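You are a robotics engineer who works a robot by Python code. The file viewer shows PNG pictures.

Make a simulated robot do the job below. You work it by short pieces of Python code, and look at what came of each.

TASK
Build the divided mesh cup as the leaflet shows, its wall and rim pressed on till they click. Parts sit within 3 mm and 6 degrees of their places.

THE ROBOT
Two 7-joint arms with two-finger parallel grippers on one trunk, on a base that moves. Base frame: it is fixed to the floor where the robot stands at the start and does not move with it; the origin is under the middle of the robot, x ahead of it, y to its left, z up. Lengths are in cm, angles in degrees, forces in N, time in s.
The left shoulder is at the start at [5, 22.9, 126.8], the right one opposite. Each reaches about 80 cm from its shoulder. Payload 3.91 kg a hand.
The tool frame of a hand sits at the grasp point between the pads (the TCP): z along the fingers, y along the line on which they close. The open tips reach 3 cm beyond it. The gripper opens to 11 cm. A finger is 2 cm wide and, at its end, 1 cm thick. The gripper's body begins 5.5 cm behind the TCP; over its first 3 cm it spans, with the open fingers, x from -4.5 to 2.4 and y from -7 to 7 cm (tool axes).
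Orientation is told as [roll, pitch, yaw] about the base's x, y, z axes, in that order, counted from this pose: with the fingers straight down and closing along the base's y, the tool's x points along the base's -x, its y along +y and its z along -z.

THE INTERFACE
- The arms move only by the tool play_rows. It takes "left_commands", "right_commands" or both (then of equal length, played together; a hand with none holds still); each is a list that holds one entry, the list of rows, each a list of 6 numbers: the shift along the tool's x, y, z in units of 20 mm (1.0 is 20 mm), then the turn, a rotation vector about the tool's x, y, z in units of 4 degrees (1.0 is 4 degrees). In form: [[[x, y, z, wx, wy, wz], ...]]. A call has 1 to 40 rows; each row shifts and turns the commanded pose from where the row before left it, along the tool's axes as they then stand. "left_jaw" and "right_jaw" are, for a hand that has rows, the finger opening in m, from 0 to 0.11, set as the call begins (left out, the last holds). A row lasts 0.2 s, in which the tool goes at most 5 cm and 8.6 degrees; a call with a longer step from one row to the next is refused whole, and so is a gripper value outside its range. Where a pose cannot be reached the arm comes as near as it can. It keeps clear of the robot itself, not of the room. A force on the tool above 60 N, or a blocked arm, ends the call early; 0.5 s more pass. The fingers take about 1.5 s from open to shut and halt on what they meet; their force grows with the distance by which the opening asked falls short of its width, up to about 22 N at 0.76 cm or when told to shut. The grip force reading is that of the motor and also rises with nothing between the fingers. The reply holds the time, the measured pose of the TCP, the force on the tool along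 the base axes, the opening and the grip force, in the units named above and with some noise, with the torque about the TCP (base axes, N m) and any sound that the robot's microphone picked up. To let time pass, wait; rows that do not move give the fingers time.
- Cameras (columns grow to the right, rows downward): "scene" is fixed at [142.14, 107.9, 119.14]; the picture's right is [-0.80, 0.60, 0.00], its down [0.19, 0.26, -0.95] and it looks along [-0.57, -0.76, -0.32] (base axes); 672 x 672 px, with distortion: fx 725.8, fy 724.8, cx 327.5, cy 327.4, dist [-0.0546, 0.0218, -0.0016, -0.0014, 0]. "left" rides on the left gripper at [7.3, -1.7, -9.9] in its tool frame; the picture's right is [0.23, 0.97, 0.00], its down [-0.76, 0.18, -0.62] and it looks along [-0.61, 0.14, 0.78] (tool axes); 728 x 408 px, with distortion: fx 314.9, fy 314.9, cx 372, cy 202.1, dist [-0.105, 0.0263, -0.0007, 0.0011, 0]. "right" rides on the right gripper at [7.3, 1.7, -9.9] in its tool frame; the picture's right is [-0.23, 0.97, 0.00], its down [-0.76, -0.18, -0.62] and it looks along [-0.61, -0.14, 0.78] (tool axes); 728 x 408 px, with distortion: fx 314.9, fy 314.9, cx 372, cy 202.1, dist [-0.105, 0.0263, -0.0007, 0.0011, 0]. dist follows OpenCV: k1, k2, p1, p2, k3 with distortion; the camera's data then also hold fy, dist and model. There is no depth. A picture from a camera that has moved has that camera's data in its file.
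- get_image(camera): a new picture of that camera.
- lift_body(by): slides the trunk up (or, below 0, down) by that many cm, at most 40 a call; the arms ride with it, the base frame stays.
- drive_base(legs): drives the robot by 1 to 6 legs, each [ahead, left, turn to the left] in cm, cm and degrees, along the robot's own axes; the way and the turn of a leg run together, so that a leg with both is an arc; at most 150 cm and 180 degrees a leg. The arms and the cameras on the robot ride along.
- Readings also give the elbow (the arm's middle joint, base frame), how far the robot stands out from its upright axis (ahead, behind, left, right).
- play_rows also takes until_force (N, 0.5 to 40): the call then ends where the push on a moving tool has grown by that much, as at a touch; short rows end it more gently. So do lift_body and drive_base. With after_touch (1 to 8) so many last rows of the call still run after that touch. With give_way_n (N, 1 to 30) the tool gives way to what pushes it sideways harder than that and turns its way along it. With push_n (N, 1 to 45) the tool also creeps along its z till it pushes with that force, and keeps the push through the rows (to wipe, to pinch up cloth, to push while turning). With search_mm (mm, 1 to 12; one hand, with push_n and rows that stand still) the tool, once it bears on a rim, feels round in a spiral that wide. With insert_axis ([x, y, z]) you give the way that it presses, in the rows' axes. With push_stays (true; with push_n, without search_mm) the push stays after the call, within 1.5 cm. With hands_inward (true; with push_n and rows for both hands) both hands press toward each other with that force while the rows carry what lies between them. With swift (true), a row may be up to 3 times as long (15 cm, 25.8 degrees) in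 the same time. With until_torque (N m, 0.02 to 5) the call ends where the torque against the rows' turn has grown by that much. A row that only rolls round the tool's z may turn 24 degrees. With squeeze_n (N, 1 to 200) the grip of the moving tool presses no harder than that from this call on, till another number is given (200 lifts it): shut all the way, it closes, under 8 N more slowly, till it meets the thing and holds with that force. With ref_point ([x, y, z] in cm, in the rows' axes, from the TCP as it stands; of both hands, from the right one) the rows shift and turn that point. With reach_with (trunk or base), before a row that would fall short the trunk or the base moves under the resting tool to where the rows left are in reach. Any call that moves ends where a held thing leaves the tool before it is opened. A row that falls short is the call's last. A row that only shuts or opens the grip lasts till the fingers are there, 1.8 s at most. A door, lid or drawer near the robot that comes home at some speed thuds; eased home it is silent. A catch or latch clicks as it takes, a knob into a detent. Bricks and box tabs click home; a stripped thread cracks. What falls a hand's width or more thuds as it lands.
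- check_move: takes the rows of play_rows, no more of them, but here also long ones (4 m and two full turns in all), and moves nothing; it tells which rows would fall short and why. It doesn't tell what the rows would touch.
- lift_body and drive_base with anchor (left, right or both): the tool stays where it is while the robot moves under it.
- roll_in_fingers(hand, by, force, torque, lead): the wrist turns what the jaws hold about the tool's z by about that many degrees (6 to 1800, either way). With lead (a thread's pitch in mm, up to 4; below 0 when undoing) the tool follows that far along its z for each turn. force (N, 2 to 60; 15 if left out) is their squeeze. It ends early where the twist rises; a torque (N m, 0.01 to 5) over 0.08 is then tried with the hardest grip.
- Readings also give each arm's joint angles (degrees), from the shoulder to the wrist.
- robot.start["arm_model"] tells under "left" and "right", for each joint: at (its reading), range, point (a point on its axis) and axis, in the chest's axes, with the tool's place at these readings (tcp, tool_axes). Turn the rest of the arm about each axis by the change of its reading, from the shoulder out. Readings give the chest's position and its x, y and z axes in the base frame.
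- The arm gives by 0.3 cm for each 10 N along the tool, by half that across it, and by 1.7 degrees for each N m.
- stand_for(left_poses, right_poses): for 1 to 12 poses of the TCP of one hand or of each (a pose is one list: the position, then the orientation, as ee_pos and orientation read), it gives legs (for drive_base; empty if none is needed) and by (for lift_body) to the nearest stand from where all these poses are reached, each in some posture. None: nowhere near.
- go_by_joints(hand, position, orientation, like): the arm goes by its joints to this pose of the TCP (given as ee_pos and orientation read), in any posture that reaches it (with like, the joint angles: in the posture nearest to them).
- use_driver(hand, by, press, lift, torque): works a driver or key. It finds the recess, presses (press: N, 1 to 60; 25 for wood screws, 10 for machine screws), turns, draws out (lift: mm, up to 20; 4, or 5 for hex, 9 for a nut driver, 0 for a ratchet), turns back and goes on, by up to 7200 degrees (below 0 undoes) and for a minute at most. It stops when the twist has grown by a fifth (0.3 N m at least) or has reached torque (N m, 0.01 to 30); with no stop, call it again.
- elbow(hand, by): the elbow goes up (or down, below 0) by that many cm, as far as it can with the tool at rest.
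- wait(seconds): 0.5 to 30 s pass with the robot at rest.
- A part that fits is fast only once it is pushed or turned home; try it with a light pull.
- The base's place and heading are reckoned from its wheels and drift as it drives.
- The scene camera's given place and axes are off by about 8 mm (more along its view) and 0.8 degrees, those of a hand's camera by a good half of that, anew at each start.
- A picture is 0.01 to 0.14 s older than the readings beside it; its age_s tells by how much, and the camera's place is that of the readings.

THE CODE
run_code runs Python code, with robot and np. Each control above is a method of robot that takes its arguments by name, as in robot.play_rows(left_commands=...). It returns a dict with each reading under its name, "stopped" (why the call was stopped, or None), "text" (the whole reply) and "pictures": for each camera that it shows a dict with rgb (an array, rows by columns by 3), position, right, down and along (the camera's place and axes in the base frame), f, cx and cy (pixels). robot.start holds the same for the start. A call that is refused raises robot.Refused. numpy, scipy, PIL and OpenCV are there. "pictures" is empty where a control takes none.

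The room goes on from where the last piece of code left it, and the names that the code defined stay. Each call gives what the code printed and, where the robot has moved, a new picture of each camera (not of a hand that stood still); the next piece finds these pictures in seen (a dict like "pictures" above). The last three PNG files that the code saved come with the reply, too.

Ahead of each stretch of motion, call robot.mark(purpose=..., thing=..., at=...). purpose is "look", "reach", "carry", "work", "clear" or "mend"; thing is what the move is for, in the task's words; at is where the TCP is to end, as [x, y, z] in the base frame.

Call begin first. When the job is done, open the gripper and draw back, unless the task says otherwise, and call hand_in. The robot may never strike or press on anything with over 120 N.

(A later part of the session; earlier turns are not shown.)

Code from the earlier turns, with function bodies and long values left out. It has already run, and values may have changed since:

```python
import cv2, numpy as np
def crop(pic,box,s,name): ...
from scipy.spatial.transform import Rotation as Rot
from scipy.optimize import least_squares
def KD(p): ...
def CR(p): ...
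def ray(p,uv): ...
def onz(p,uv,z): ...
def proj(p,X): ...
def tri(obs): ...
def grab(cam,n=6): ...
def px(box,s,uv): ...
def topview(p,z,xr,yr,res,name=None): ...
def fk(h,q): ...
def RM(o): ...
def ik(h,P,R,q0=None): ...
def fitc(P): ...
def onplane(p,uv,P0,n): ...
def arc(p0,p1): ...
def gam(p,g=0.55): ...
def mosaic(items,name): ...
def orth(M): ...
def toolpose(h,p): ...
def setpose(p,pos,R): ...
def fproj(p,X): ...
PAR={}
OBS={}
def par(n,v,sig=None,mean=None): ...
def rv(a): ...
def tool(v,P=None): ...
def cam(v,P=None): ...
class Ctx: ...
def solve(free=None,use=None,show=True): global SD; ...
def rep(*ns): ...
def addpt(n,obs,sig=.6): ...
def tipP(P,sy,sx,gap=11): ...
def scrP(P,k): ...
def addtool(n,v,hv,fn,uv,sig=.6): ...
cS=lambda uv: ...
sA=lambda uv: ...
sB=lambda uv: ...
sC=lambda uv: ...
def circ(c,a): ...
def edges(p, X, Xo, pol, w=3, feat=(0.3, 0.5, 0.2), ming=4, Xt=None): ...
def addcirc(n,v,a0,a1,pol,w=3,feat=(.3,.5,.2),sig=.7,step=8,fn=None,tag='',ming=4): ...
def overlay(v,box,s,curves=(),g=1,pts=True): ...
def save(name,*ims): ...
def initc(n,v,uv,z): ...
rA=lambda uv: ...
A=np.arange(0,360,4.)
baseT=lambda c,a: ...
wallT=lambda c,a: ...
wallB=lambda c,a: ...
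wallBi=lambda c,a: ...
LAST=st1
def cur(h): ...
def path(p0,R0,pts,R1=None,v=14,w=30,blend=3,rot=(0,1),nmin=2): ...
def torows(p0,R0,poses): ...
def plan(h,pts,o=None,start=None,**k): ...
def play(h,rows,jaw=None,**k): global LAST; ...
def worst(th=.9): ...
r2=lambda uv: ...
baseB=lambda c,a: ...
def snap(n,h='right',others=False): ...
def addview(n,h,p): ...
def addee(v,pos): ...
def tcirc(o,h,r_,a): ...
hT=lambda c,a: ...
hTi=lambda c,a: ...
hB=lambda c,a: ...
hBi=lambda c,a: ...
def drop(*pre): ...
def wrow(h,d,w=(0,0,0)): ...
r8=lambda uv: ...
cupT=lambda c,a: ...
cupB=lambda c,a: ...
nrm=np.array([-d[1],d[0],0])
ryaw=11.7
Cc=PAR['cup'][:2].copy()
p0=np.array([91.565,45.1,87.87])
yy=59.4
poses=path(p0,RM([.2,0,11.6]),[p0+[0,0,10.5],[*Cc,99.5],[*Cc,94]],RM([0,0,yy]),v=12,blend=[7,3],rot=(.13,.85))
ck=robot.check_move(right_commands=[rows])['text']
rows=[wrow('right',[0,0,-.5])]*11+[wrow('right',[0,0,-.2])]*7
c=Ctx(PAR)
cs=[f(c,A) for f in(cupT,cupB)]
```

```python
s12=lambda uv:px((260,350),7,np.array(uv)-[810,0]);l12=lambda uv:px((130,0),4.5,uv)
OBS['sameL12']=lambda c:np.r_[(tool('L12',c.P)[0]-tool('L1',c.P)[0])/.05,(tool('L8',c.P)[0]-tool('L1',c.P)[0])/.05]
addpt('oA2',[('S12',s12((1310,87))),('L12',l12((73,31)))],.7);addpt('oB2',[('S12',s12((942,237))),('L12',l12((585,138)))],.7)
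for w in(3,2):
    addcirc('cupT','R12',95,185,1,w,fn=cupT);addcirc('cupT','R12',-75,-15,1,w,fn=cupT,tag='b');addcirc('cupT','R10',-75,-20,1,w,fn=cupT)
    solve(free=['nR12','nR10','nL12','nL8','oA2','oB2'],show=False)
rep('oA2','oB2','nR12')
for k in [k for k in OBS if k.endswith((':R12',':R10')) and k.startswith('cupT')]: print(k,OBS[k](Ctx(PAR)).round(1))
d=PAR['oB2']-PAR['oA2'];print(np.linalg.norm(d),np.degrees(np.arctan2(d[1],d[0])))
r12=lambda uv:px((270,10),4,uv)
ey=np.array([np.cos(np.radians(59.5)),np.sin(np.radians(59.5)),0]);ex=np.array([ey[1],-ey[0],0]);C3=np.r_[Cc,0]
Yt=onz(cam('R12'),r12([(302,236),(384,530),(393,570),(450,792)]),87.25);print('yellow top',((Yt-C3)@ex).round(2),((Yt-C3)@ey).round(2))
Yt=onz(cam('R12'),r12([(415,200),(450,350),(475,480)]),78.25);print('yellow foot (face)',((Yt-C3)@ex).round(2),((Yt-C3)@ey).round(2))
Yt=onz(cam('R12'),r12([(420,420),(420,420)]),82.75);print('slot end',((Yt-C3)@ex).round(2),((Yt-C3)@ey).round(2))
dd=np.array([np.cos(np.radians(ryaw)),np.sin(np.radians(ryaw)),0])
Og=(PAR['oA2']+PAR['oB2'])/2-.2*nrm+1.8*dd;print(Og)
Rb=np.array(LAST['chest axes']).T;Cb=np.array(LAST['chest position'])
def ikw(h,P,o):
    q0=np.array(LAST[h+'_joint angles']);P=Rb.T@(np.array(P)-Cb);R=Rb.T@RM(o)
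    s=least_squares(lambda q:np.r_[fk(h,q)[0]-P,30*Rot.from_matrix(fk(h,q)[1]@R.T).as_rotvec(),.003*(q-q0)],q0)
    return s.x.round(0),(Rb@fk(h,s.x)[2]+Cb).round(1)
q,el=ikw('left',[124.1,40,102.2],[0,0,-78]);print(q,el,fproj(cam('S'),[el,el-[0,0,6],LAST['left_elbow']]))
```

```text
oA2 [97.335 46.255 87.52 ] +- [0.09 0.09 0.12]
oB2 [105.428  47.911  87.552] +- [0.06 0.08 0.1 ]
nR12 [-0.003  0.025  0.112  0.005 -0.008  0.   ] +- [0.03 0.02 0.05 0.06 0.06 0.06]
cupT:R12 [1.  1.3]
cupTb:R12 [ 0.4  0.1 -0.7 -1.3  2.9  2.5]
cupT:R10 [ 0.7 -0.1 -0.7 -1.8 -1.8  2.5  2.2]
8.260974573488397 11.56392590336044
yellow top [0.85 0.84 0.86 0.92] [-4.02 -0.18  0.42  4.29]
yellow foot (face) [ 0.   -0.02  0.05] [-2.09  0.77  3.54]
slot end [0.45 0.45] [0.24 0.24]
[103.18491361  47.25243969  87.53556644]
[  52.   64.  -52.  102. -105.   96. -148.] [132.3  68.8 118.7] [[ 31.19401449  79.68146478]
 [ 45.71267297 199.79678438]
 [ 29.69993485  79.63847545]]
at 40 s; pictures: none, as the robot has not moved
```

```python
drop('cupT:R12','cupTb:R12','cupT:R10')
robot.mark(purpose='reach',thing='orange divider',at=[float(Og[0]),float(Og[1]),87.8])
p0=np.array([93.26,25.05,92.08])
rr=plan('right',[(p0+[*Og[:2],92])/2+[0,0,1.5],[*Og[:2],92]],[0,0,11.6],start=(p0,RM([0,0,59.5])),v=14,blend=8)+[[0]*6]
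rl=plan('left',[[124.1,40.0,102.0]],None,v=8)
rl=rl+[[0]*6]*(len(rr)-len(rl));print(len(rr),len(rl))
ck=robot.check_move(right_commands=[rr],left_commands=[rl])['text'];print(ck)
def play2(rl,rr,**k):
    global LAST
    LAST=robot.play_rows(left_commands=[rl],right_commands=[rr],**k);print(LAST['text'],LAST['stopped'])
if 'short' not in ck:
    play2(rl,rr)
    snap(13,others=True);addee('R13',LAST['right_ee_pos']);addee('L13',LAST['left_ee_pos'])
    save('a.png',overlay('R13',(280,0,500,290),4,[np.linspace(PAR['oA2'],PAR['oB2'],20)],g=.8))
```

```text
11 11
every row is in reach
time: 42.0
left_ee_pos: [124.11, 39.92, 102.09]
left_orientation: [0.0, 0.0, -78.4]
left_force: [0.4, -0.3, 1.0]
left_wrist_torque: [-0.01, -0.01, -0.03]
left_finger_gap: 10.99
left_gripper_force: 0.0
left_joint angles: [51.9, 64.1, -52.0, 101.7, -104.8, 95.8, -148.5]
left_elbow: [132.48, 68.49, 118.82]
right_ee_pos: [103.31, 47.33, 92.08]
right_orientation: [-0.3, 0.1, 11.2]
right_force: [0.6, 0.5, -0.5]
right_wrist_torque: [-0.02, 0.03, 0.0]
right_finger_gap: 2.34
right_gripper_force: 0.0
right_joint angles: [54.1, -16.0, -83.4, 73.3, 51.8, -94.7, -3.9]
right_elbow: [73.3, 44.7, 109.84]
left joints allow a turn about the tool's z of: [20.0, -330.0]
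right joints allow a turn about the tool's z of: [120.0, -170.0]
trunk travel left (down, up): [-48.9, 1.4]
robot x, y, heading: [79.63, 75.94, -78.4]
stands out: [48.7, 29.5, 57.1, 29.5]
chest position: [79.69, 75.78, 126.86]
chest axes: [[0.2029, -0.9792, 0.0001], [0.9792, 0.2029, 0.0], [0.0, 0.0001, 1.0]] None
tool from cam [103.24  47.18  92.03] [-0.31  0.13 11.28]
at 42 s; pictures: scene, right, left, a.png
```

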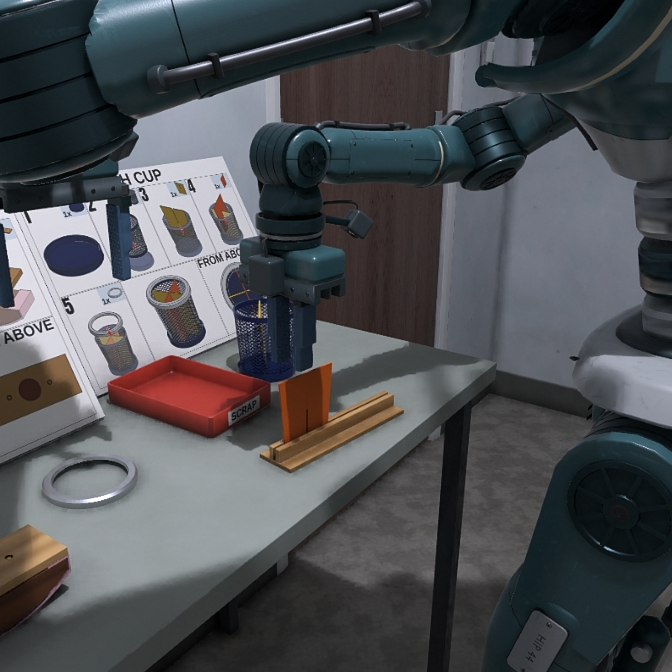

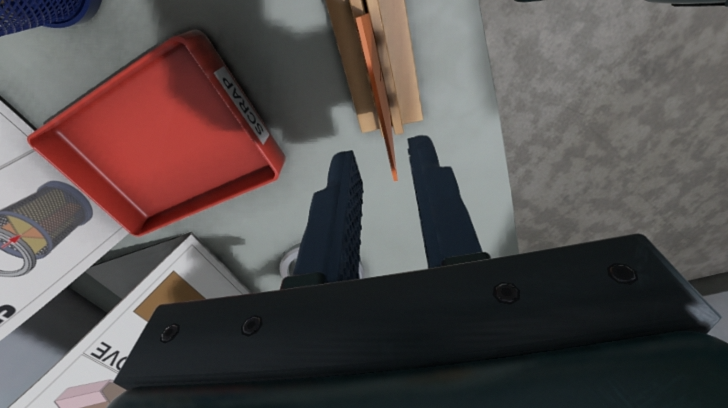

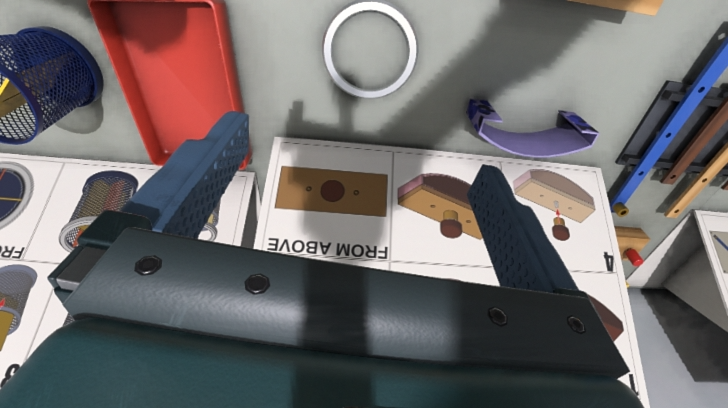

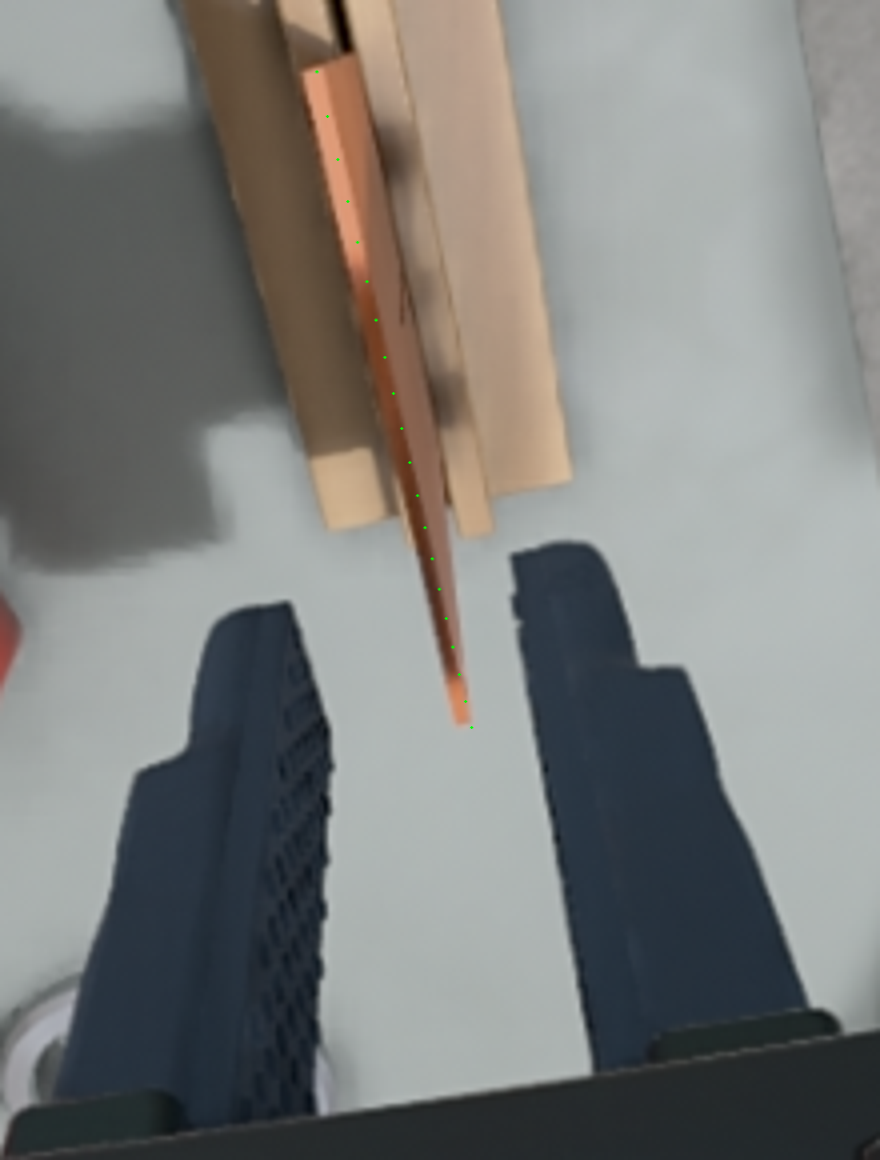

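```python
p0=np.array([103.28,47.27,92.05])
play('right',plan('right',[[Og[0],Og[1]-.03,87.8]],[0,0,11.4],start=(p0,RM([-.2,.1,11.35])),v=7),2.0)
play('right',[[0]*6],0)
snap(14);addee('R14',LAST['right_ee_pos'])
g14=(tool('R14')[0]+cur('right')[0])/2
oy=-30.5
tg=C3+1.8*ex+.3*ex+.1*ey+[0,0,97.4]
Rs=RM([0,0,11.4])
poses=path(g14,Rs,[g14+[0,0,10.5],[*tg[:2],99.5],tg],RM([0,0,oy]),v=12,blend=[7,2],rot=(.13,.9))
rows=torows(g14,Rs,poses)
for p,R in poses: print(p.round(1),round(np.linalg.norm(p[:2]-tg[:2]),1),end='|')
ck=robot.check_move(right_commands=[rows])['text'];print(ck)
if 'every row' in ck and .05<LAST['right_finger_gap']<.3:
    robot.mark(purpose='carry',thing='orange divider',at=[float(tg[0]),float(tg[1]),87.6])
    play('right',rows+[[0]*6])
    snap(15,others=True);addee('R15',LAST['right_ee_pos'])
    c=Ctx(PAR);cs=[f(c,A) for f in(cupT,cupB)]
    save('a.png',overlay('R15',(295,0,465,170),5,cs,g=.7),overlay('S15',(225,215,310,395),5.5,g=.7))
```

```text
time: 43.3
right_ee_pos: [103.31, 47.16, 87.65]
right_orientation: [0.1, -0.1, 11.6]
right_force: [-0.4, 0.1, 0.2]
right_wrist_torque: [-0.01, 0.01, -0.02]
right_finger_gap: 1.95
right_gripper_force: 0.1
right_joint angles: [50.7, -15.9, -86.0, 68.4, 49.6, -89.0, -6.7]
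right_elbow: [72.99, 46.25, 108.39]
right joints allow a turn about the tool's z of: [130.0, -170.0]
robot x, y, heading: [79.63, 75.94, -78.4]
chest position: [79.7, 75.78, 126.86] 
stopped: None 

time: 44.1
right_ee_pos: [103.3, 47.13, 87.64]
right_orientation: [0.1, -0.1, 11.6]
right_force: [-0.2, -0.2, -0.5]
right_mean force: [0.14, 0.43, 0.05]
right_wrist_torque: [-0.02, -0.01, 0.03]
right_finger_gap: 0.14
right_gripper_force: 22.1
right_joint angles: [50.7, -15.9, -86.0, 68.3, 49.6, -89.0, -6.7]
right_elbow: [72.99, 46.25, 108.39]
right joints allow a turn about the tool's z of: [130.0, -170.0]
robot x, y, heading: [79.63, 75.94, -78.4]
chest position: [79.69, 75.77, 126.86] 
stopped: None 

tool from cam [103.31  47.13  87.67] [ 0.16 -0.28 11.69]
[103.3  47.1  88.5] 24.5|[103.3  47.1  90.5] 24.5|[103.3  47.   92.8] 24.3|[103.   46.4  95.1] 23.7|[102.6  45.1  96.9] 22.3|[101.9  43.1  98. ] 20.2|[101.1  41.   98.5] 17.9|[100.3  38.8  98.6] 15.6|[99.6 36.6 98.8] 13.2|[98.8 34.3 98.9] 10.9|[98.  32.1 99. ] 8.6|[97.2 29.9 99.2] 6.2|[96.4 27.7 99.3] 3.9|[95.7 25.5 99.4] 1.5|[95.2 24.2 98.2] 0.1|[95.2 24.1 97.4] 0.0|every row is in reach
time: 47.8
right_ee_pos: [94.94, 24.19, 97.26]
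right_orientation: [0.1, 0.0, -30.3]
right_force: [0.3, 0.4, 0.6]
right_wrist_torque: [0.01, 0.01, -0.01]
right_finger_gap: 0.13
right_gripper_force: 21.5
right_joint angles: [67.5, -6.1, -67.9, 50.4, 57.4, -93.1, 3.1]
right_elbow: [69.0, 39.6, 115.65]
right joints allow a turn about the tool's z of: [180.0, -180.0]
robot x, y, heading: [79.63, 75.94, -78.4]
chest position: [79.65, 75.81, 126.91] 
stopped: None 

tool from cam [95.02 24.19 97.41] [-2.000e-02  2.000e-02 -3.039e+01]
at 48 s; pictures: scene, right, a.png
```

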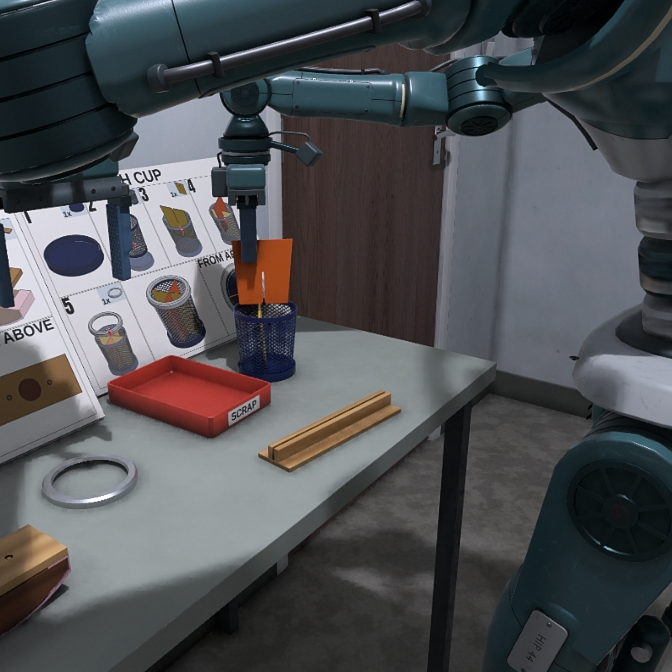

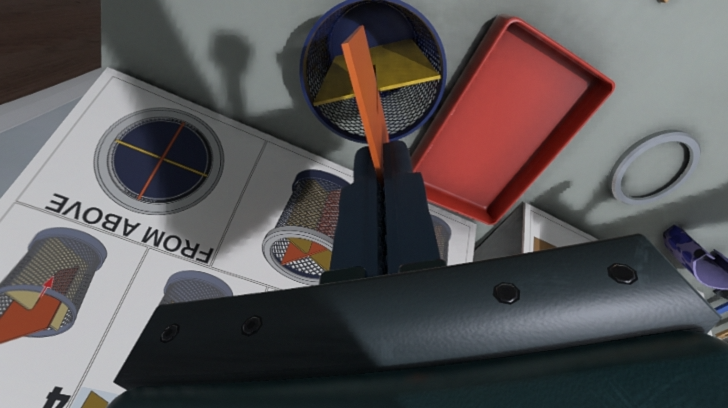

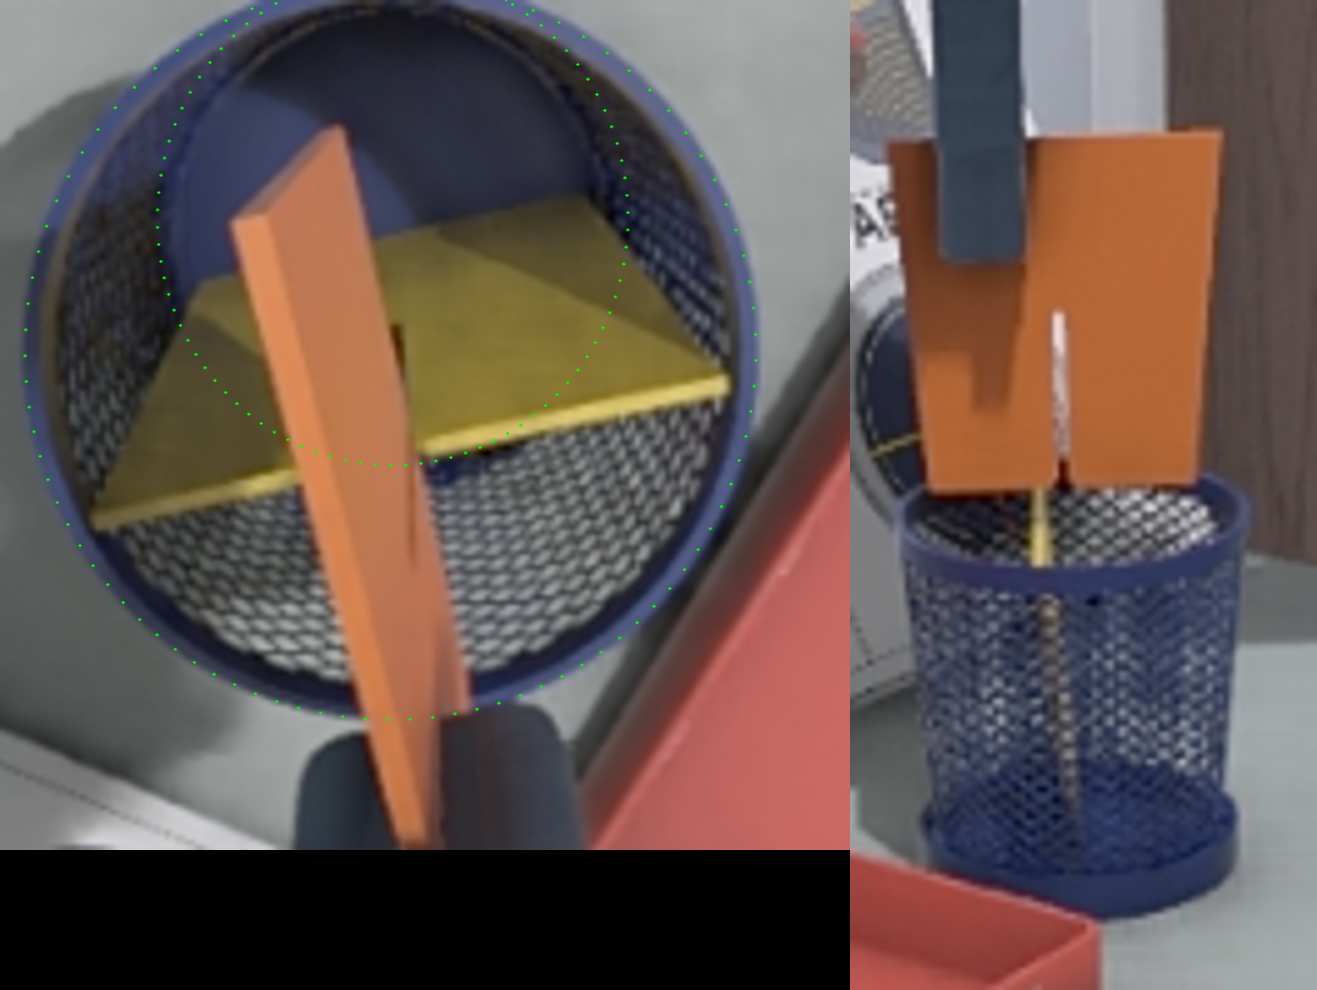

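```python
def planeview(p,O,e1,e2,r1,r2,res=.01,g=.7,grid=1):
    a=np.arange(r1[0],r1[1],res);b=np.arange(r2[1],r2[0],-res);AA,BB=np.meshgrid(a,b)
    uv=fproj(p,O+AA.reshape(-1,1)*e1+BB.reshape(-1,1)*e2).astype(np.float32)
    im=np.clip(cv2.remap(gam(p,g).astype(np.float32),uv[:,0].reshape(AA.shape),uv[:,1].reshape(AA.shape),cv2.INTER_CUBIC),0,255).astype(np.uint8)
    for x in np.arange(np.ceil(r1[0]),r1[1],grid):
        for y in np.arange(np.ceil(r2[0]),r2[1],grid):
            cv2.drawMarker(im,(int(round((x-r1[0])/res)),int(round((r2[1]-y)/res))),(0,255,0),cv2.MARKER_CROSS,7)
    return im
ez=np.array([0,0,1.])
t15,Rt15=tool('R15');print('tool',(t15-C3)@ex,(t15-C3)@ey)
r15=lambda uv:px((295,0),5,uv)
def loc(X): return np.c_[(X-C3)@ex,(X-C3)@ey,X[:,2]].round(3)
print('y top ends',loc(onz(cam('R15'),r15([(93,521),(728,384)]),87.22)))
print('y foot ends',loc(onz(cam('R15'),r15([(203,284),(586,197)]),78.27)))
print('y slot end right side',loc(onz(cam('R15'),r15([(402,325),(402,325)]),82.75)))
print('o bottom',loc(onz(cam('R15'),r15([(329,126),(343,124),(396,340),(471,705)]),t15[2]-9.1)))
print('o top',loc(onz(cam('R15'),r15([(232,221),(266,214)]),t15[2]-.1)))
save('a.png',planeview(cam('S15'),C3+.12*ey,-ex,ez,(-5.5,5.5),(86,98)))
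save('b.png',planeview(cam('S15'),C3+.12*ey,-ex,ez,(-5.5,5.5),(76,89)))
```

```text
tool 1.9248722077746265 0.13325877946847645
y top ends [[ 0.794 -4.184 87.22 ]
 [ 0.9    4.131 87.22 ]]
y foot ends [[-3.500e-02 -3.378e+00  7.827e+01]
 [ 7.500e-02  3.363e+00  7.827e+01]]
y slot end right side [[ 0.381  0.083 82.75 ]
 [ 0.381  0.083 82.75 ]]
o bottom [[-3.2000e+00  7.6000e-02  8.8308e+01]
 [-3.1850e+00  2.2900e-01  8.8308e+01]
 [-8.0200e-01  2.7000e-01  8.8308e+01]
 [ 4.0120e+00  1.8200e-01  8.8308e+01]]
o top [[-3.9250e+00  1.1000e-02  9.7308e+01]
 [-3.9150e+00  2.1600e-01  9.7308e+01]]
at 48 s; pictures: a.png, b.png
```

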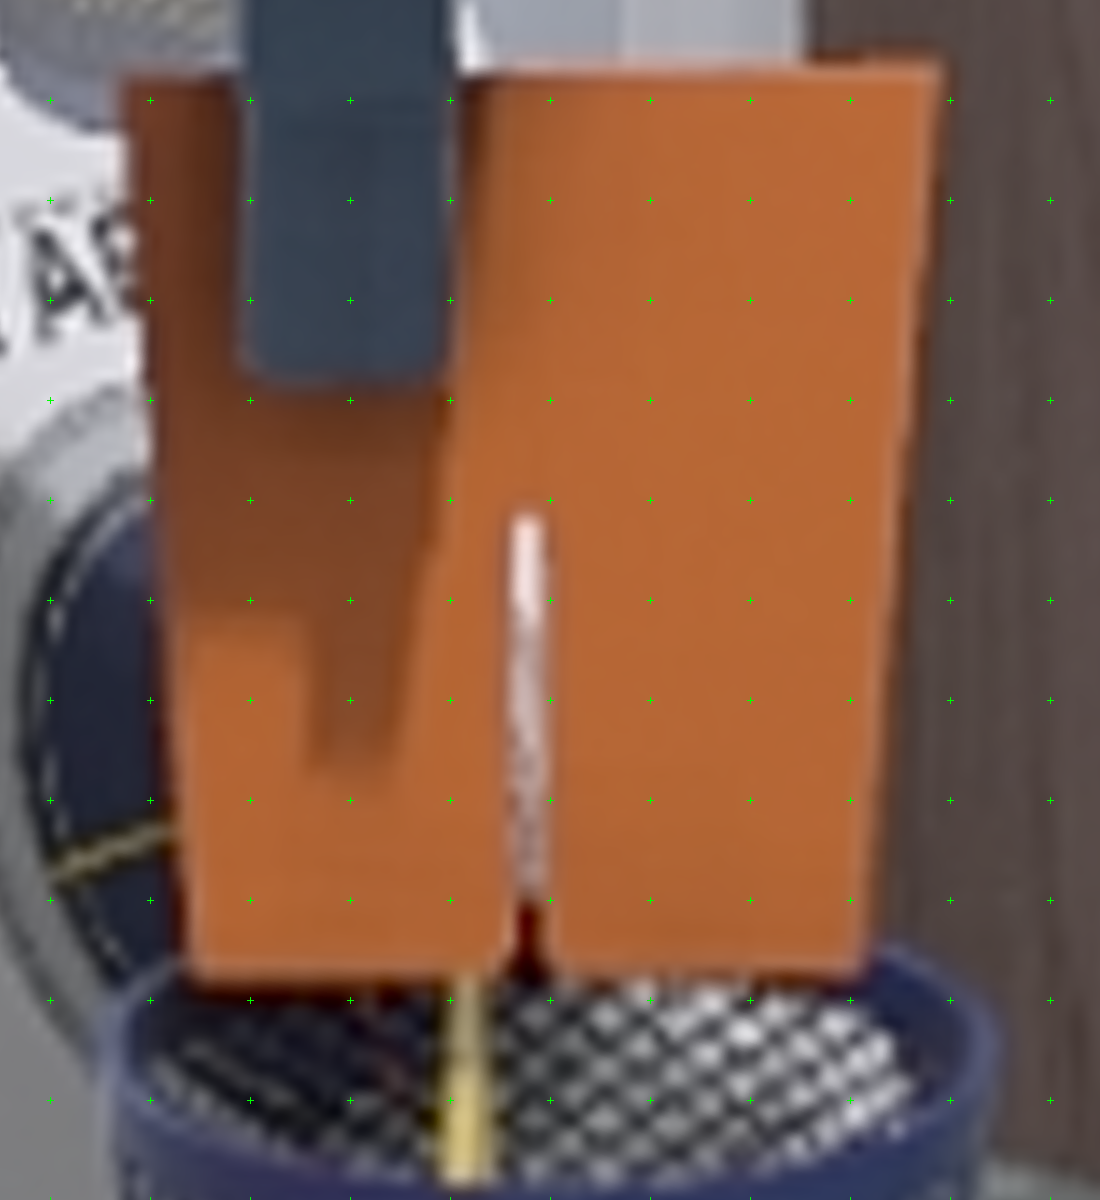

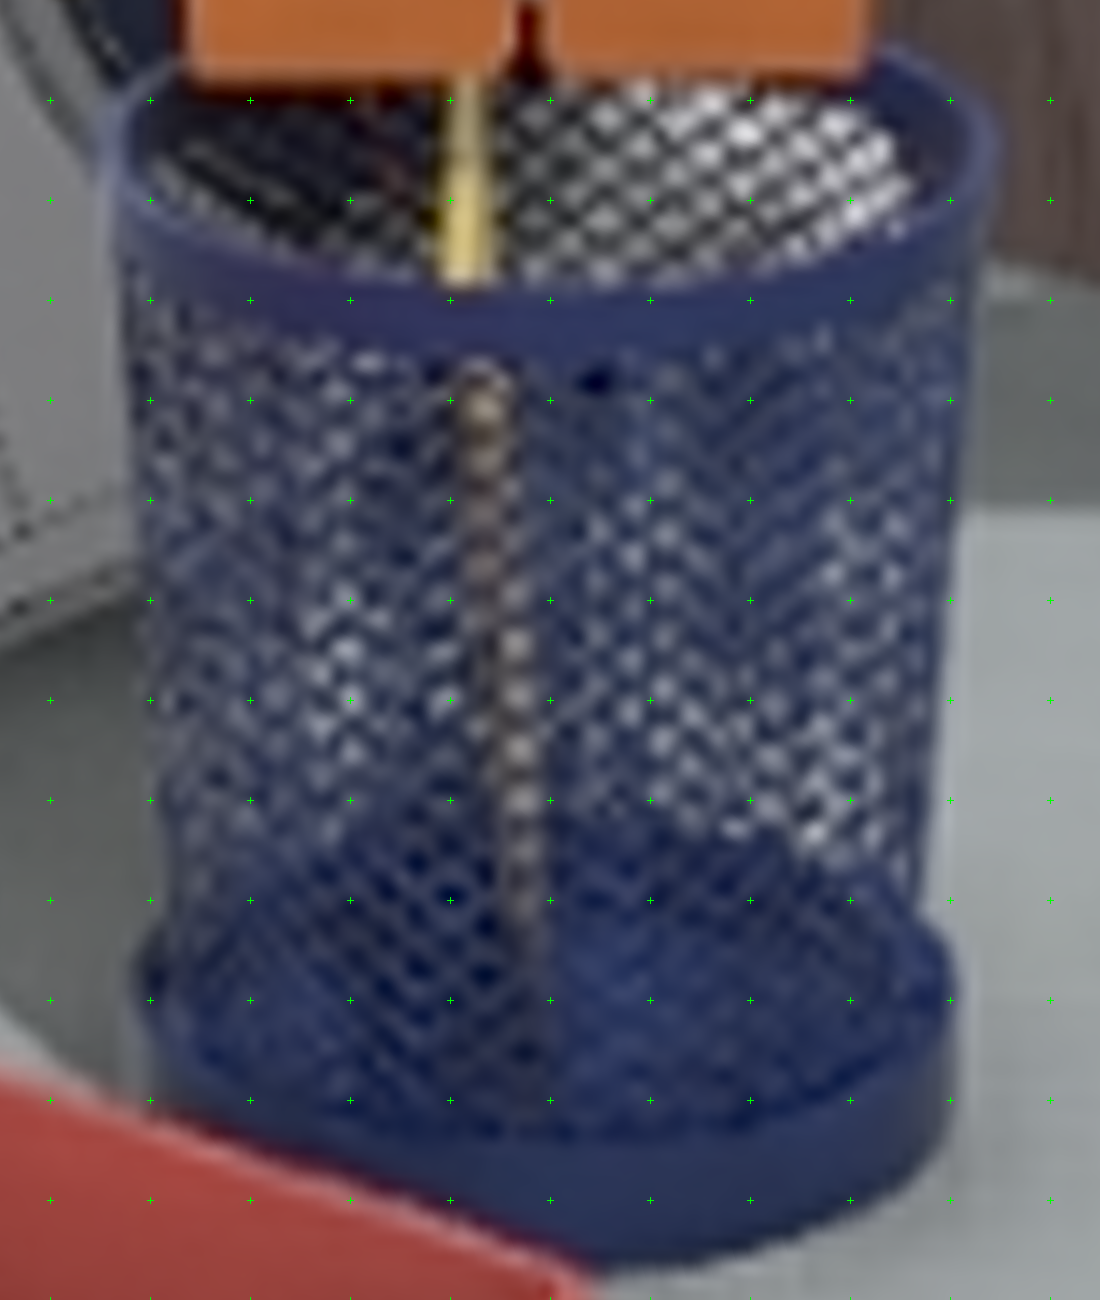

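```python
robot.mark(purpose='work',thing='orange divider',at=[94.8,24.15,87.4])
dl=.16*ex-.17*ey
rows=[wrow('right',dl*.5-.1*ez,(0,0,-.35)),wrow('right',dl*.5-.15*ez,(0,0,-.35))]+[wrow('right',-.25*ez)]*6+[wrow('right',-.4*ez)]*8
play('right',rows,until_force=3)
def chk(n):
    snap(n);addee('R%d'%n,LAST['right_ee_pos'])
    c=Ctx(PAR);cs=[f(c,A) for f in(cupT,)]
    save('a.png',overlay('R%d'%n,(270,0,500,250),3.5,cs,g=.7),planeview(cam('S%d'%n),C3,-ex,ez,(-5.5,5.5),(77,94),res=.018))
chk(16)
```

```text
time: 51.5
right_ee_pos: [95.12, 23.75, 92.41]
right_orientation: [0.2, 0.1, -31.1]
right_force: [-0.3, -0.8, -1.0]
right_wrist_torque: [0.01, -0.02, -0.01]
right_finger_gap: 0.13
right_gripper_force: 21.8
right_joint angles: [64.1, -8.6, -69.2, 42.8, 55.1, -86.8, 0.4]
right_elbow: [69.87, 40.54, 114.28]
right joints allow a turn about the tool's z of: [180.0, -170.0]
robot x, y, heading: [79.63, 75.94, -78.4]
chest position: [79.65, 75.81, 126.91] 
stopped: None 

tool from cam [95.12 23.88 92.35] [  0.08   0.11 -31.03]
at 52 s; pictures: scene, right, a.png
```

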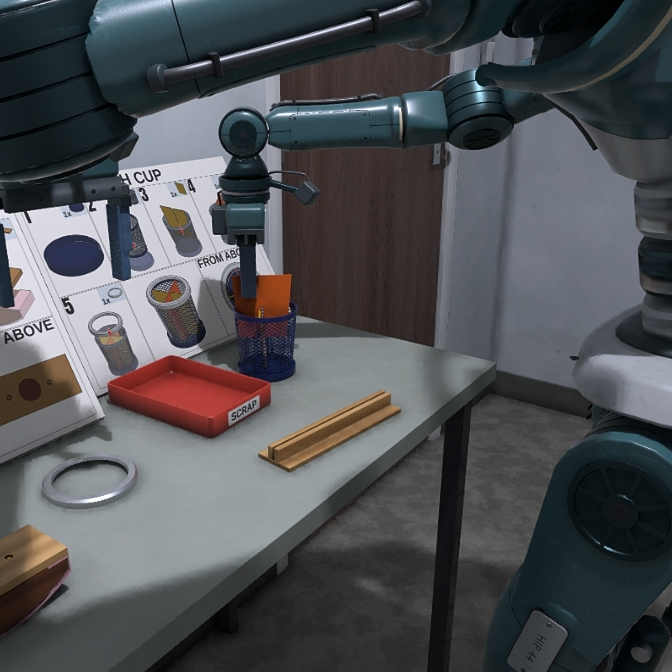

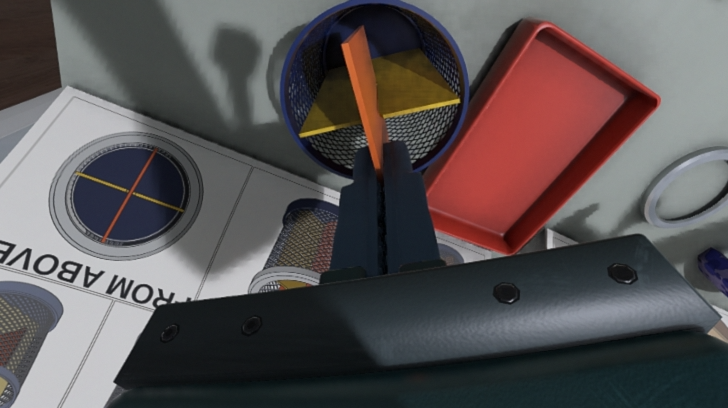

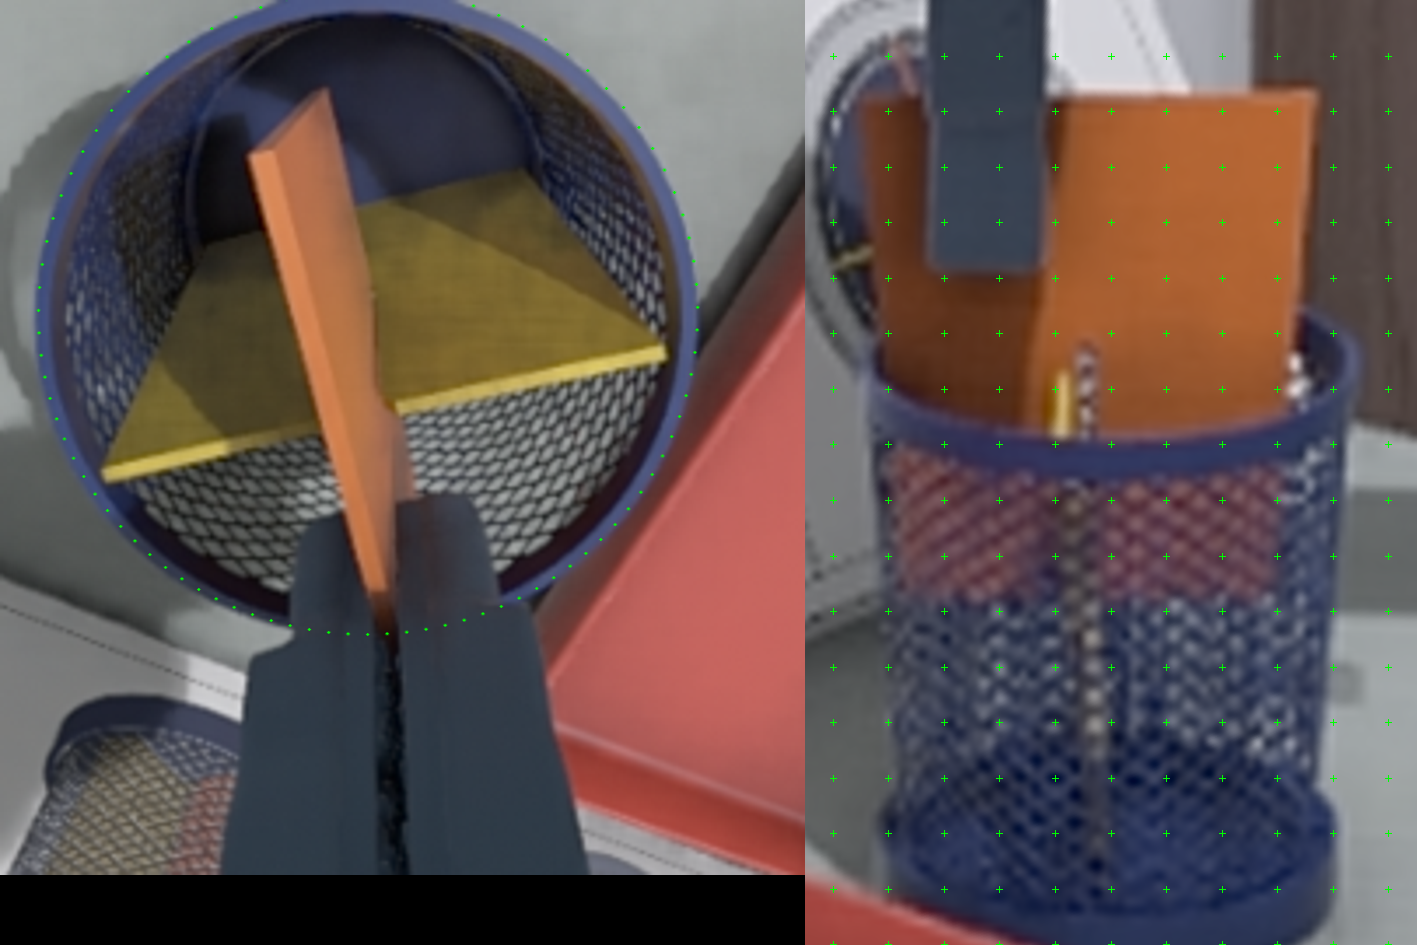

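```python
t16=tool('R16')[0];r16=lambda uv:px((270,0),3.5,uv)
yt=loc(onz(cam('R16'),r16([(103,474),(666,353)]),87.22));yf=loc(onz(cam('R16'),r16([(205,247),(527,168)]),78.27))
ot=loc(onz(cam('R16'),r16([(249,155),(273,150)]),t16[2]-.1));ob=loc(onz(cam('R16'),r16([(318,88),(328,87)]),t16[2]-9.1))
print(yt,yf,ot,ob)
de=float(np.clip((yt[:,1].mean()+yf[:,1].mean())/2-(ot[:,1].mean()+ob[:,1].mean())/2,-.1,.1));print(de)
rows=[wrow('right',-.01*ex-.175*ez+de/4*ey)]*4+[wrow('right',-.38/6*ex-.25*ez)]*6+[wrow('right',-.4*ez)]*5+[wrow('right',-.2*ez)]*6
play('right',rows,until_force=3)
chk(17)
```

```text
[[ 0.821 -4.252 87.22 ]
 [ 0.942  4.069 87.22 ]] [[ 1.400e-02 -3.498e+00  7.827e+01]
 [ 6.600e-02  3.344e+00  7.827e+01]] [[-3.6760e+00 -1.4300e-01  9.2253e+01]
 [-3.6640e+00  6.4000e-02  9.2253e+01]] [[-2.9680e+00 -5.8000e-02  8.3253e+01]
 [-2.9440e+00  9.7000e-02  8.3253e+01]]
-0.07425000000000005
time: 56.2
right_ee_pos: [94.63, 24.1, 87.53]
right_orientation: [0.2, 0.0, -31.1]
right_force: [0.4, 0.7, 1.0]
right_wrist_torque: [0.01, -0.03, 0.02]
right_finger_gap: 0.13
right_gripper_force: 21.9
right_joint angles: [60.8, -11.1, -69.9, 35.0, 53.1, -80.2, -3.1]
right_elbow: [71.21, 41.79, 112.94]
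right joints allow a turn about the tool's z of: [180.0, -170.0]
robot x, y, heading: [79.63, 75.94, -78.4]
chest position: [79.65, 75.82, 126.91]
stopped in row 21 (right hand): the force on the tool changed by as much as was asked; the commanded pose now lies on the row's line, as far along as the tool got 
stopped: stopped in row 21 (right hand): the force on the tool changed by as much as was asked; the commanded pose now lies on the row's line, as far along as the tool got 

tool from cam [94.73 24.06 87.44] [ -0.04   0.04 -31.03]
at 56 s; pictures: scene, right, a.png
```

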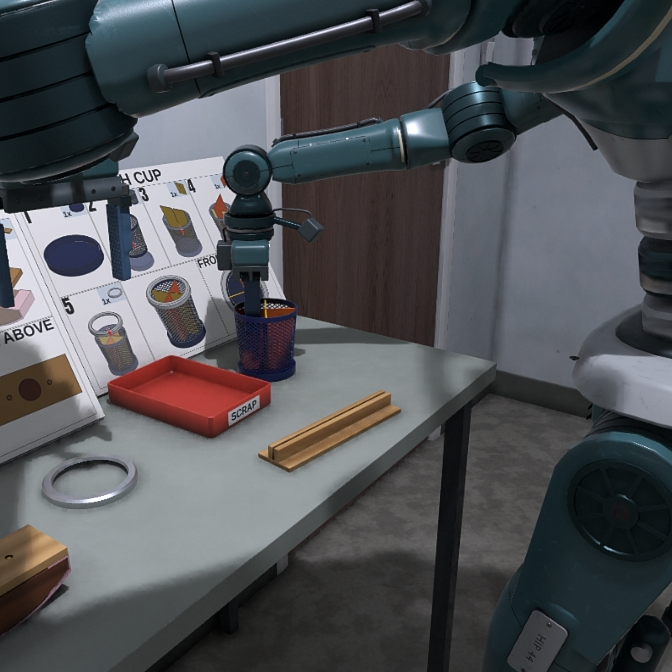

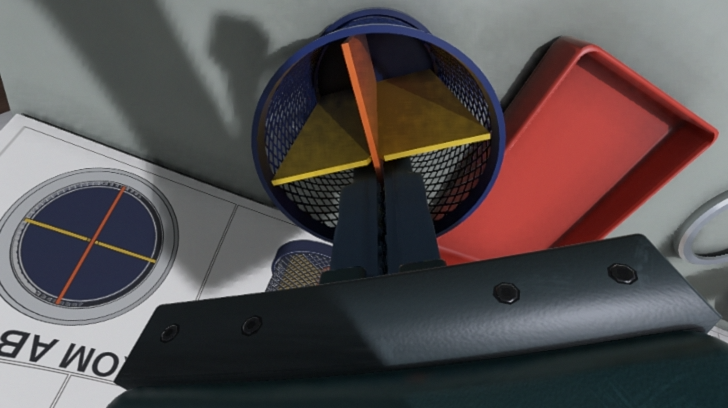

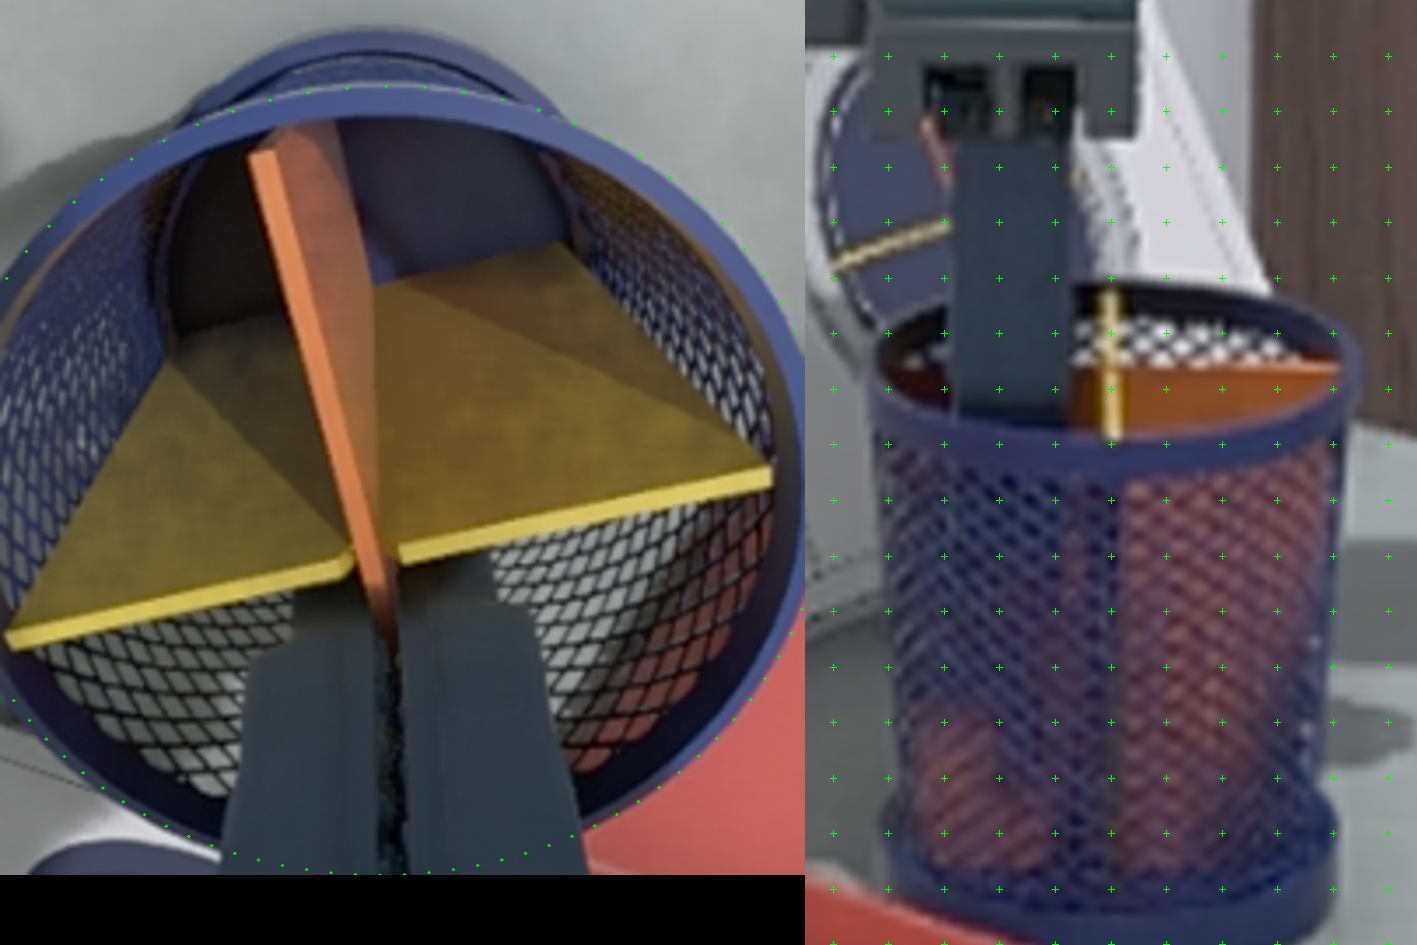

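```python
robot.mark(purpose='clear',thing='orange divider',at=[94.7,24.1,92])
play('right',[[0]*6]*2+[wrow('right',[0,0,z]) for z in(.6,1.4,1.5,1.0)],1.4)
snap(18,others=True);addee('R18',LAST['right_ee_pos']);addee('L18',LAST['left_ee_pos'])
OBS['sameL18']=lambda c:(tool('L18',c.P)[0]-tool('L13',c.P)[0])/.05
par('rimO',[4.65,4.9])
rimT=lambda c,a:circ([*c.P['rimI'][:3],c.P['rimO'][0]],a)
for w in (3,2):
    for v in('L13','L18'): addcirc('rimI',v,0,355,1,w,step=12);addcirc('rimT',v,0,355,-1,w,fn=rimT,step=12)
    solve(show=False,free=['rimI','rimO','nL13','nL18'])
worst(.8);rep('rimI','rimO','nL13','nL18');print(tool('L18')[0])
rc=np.r_[PAR['rimI'][:2],0]
save('a.png',planeview(cam('L18'),np.r_[PAR['rimI'][:3]],np.array([1.,0,0]),np.array([0,1.,0]),(-6,6),(-6,6),res=.016,g=1),overlay('R18',(270,0,490,200),3,g=.8))
vs=cam('S0')['position']-PAR['rimI'][:3];vs[2]=0;vs/=np.linalg.norm(vs)
save('b.png',planeview(cam('S0'),rc,np.array([-vs[1],vs[0],0]),ez,(-6,6),(75,82),g=1))
```

```text
time: 58.0
right_ee_pos: [94.63, 23.89, 92.14]
right_orientation: [0.1, 0.0, -31.2]
right_force: [-0.2, 0.5, -0.1]
right_wrist_torque: [0.03, -0.01, 0.04]
right_finger_gap: 1.45
right_gripper_force: 0.1
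right_joint angles: [63.0, -7.5, -68.2, 44.7, 53.7, -87.2, 0.6]
right_elbow: [69.81, 40.35, 113.73]
right joints allow a turn about the tool's z of: [180.0, -170.0]
robot x, y, heading: [79.63, 75.94, -78.4]
chest position: [79.64, 75.81, 126.91] 
stopped: None 

tool from cam [94.48 23.97 91.93] [-2.000e-02  2.000e-02 -3.105e+01]
{'tip-1-1:SR1': 1.11, 'tip11:SR1': 0.81, 'baseB:R2': 1.07, 'ee:R1': 0.93, 'baseTb:R4': 0.92, 'ee:R7': 0.86, 'cupT:R7': 1.51, 'cupB:R7': 1.15, 'ee:R11': 1.92, 'ee:R12': 1.07, 'ee:R13': 1.39, 'ee:L13': 1.46, 'ee:R15': 1.38, 'ee:R16': 1.2, 'ee:R17': 1.2, 'ee:R18': 2.25, 'ee:L18': 1.38}
rimI [124.054  39.993  78.867   3.918] +- [0.01 0.02 0.02 0.01]
rimO [    4.627 -3353.36 ] +- [0.01 0.  ]
nL13 [ 0.07  -0.016 -0.057  0.024 -0.009  0.   ] +- [0.03 0.03 0.04 0.05 0.05 0.06]
nL18 [ 0.071 -0.029 -0.06   0.027 -0.009  0.   ] +- [0.03 0.03 0.04 0.05 0.05 0.06]
[124.07578853  40.09570968 102.12944065]
at 58 s; pictures: scene, right, a.png, b.png
```

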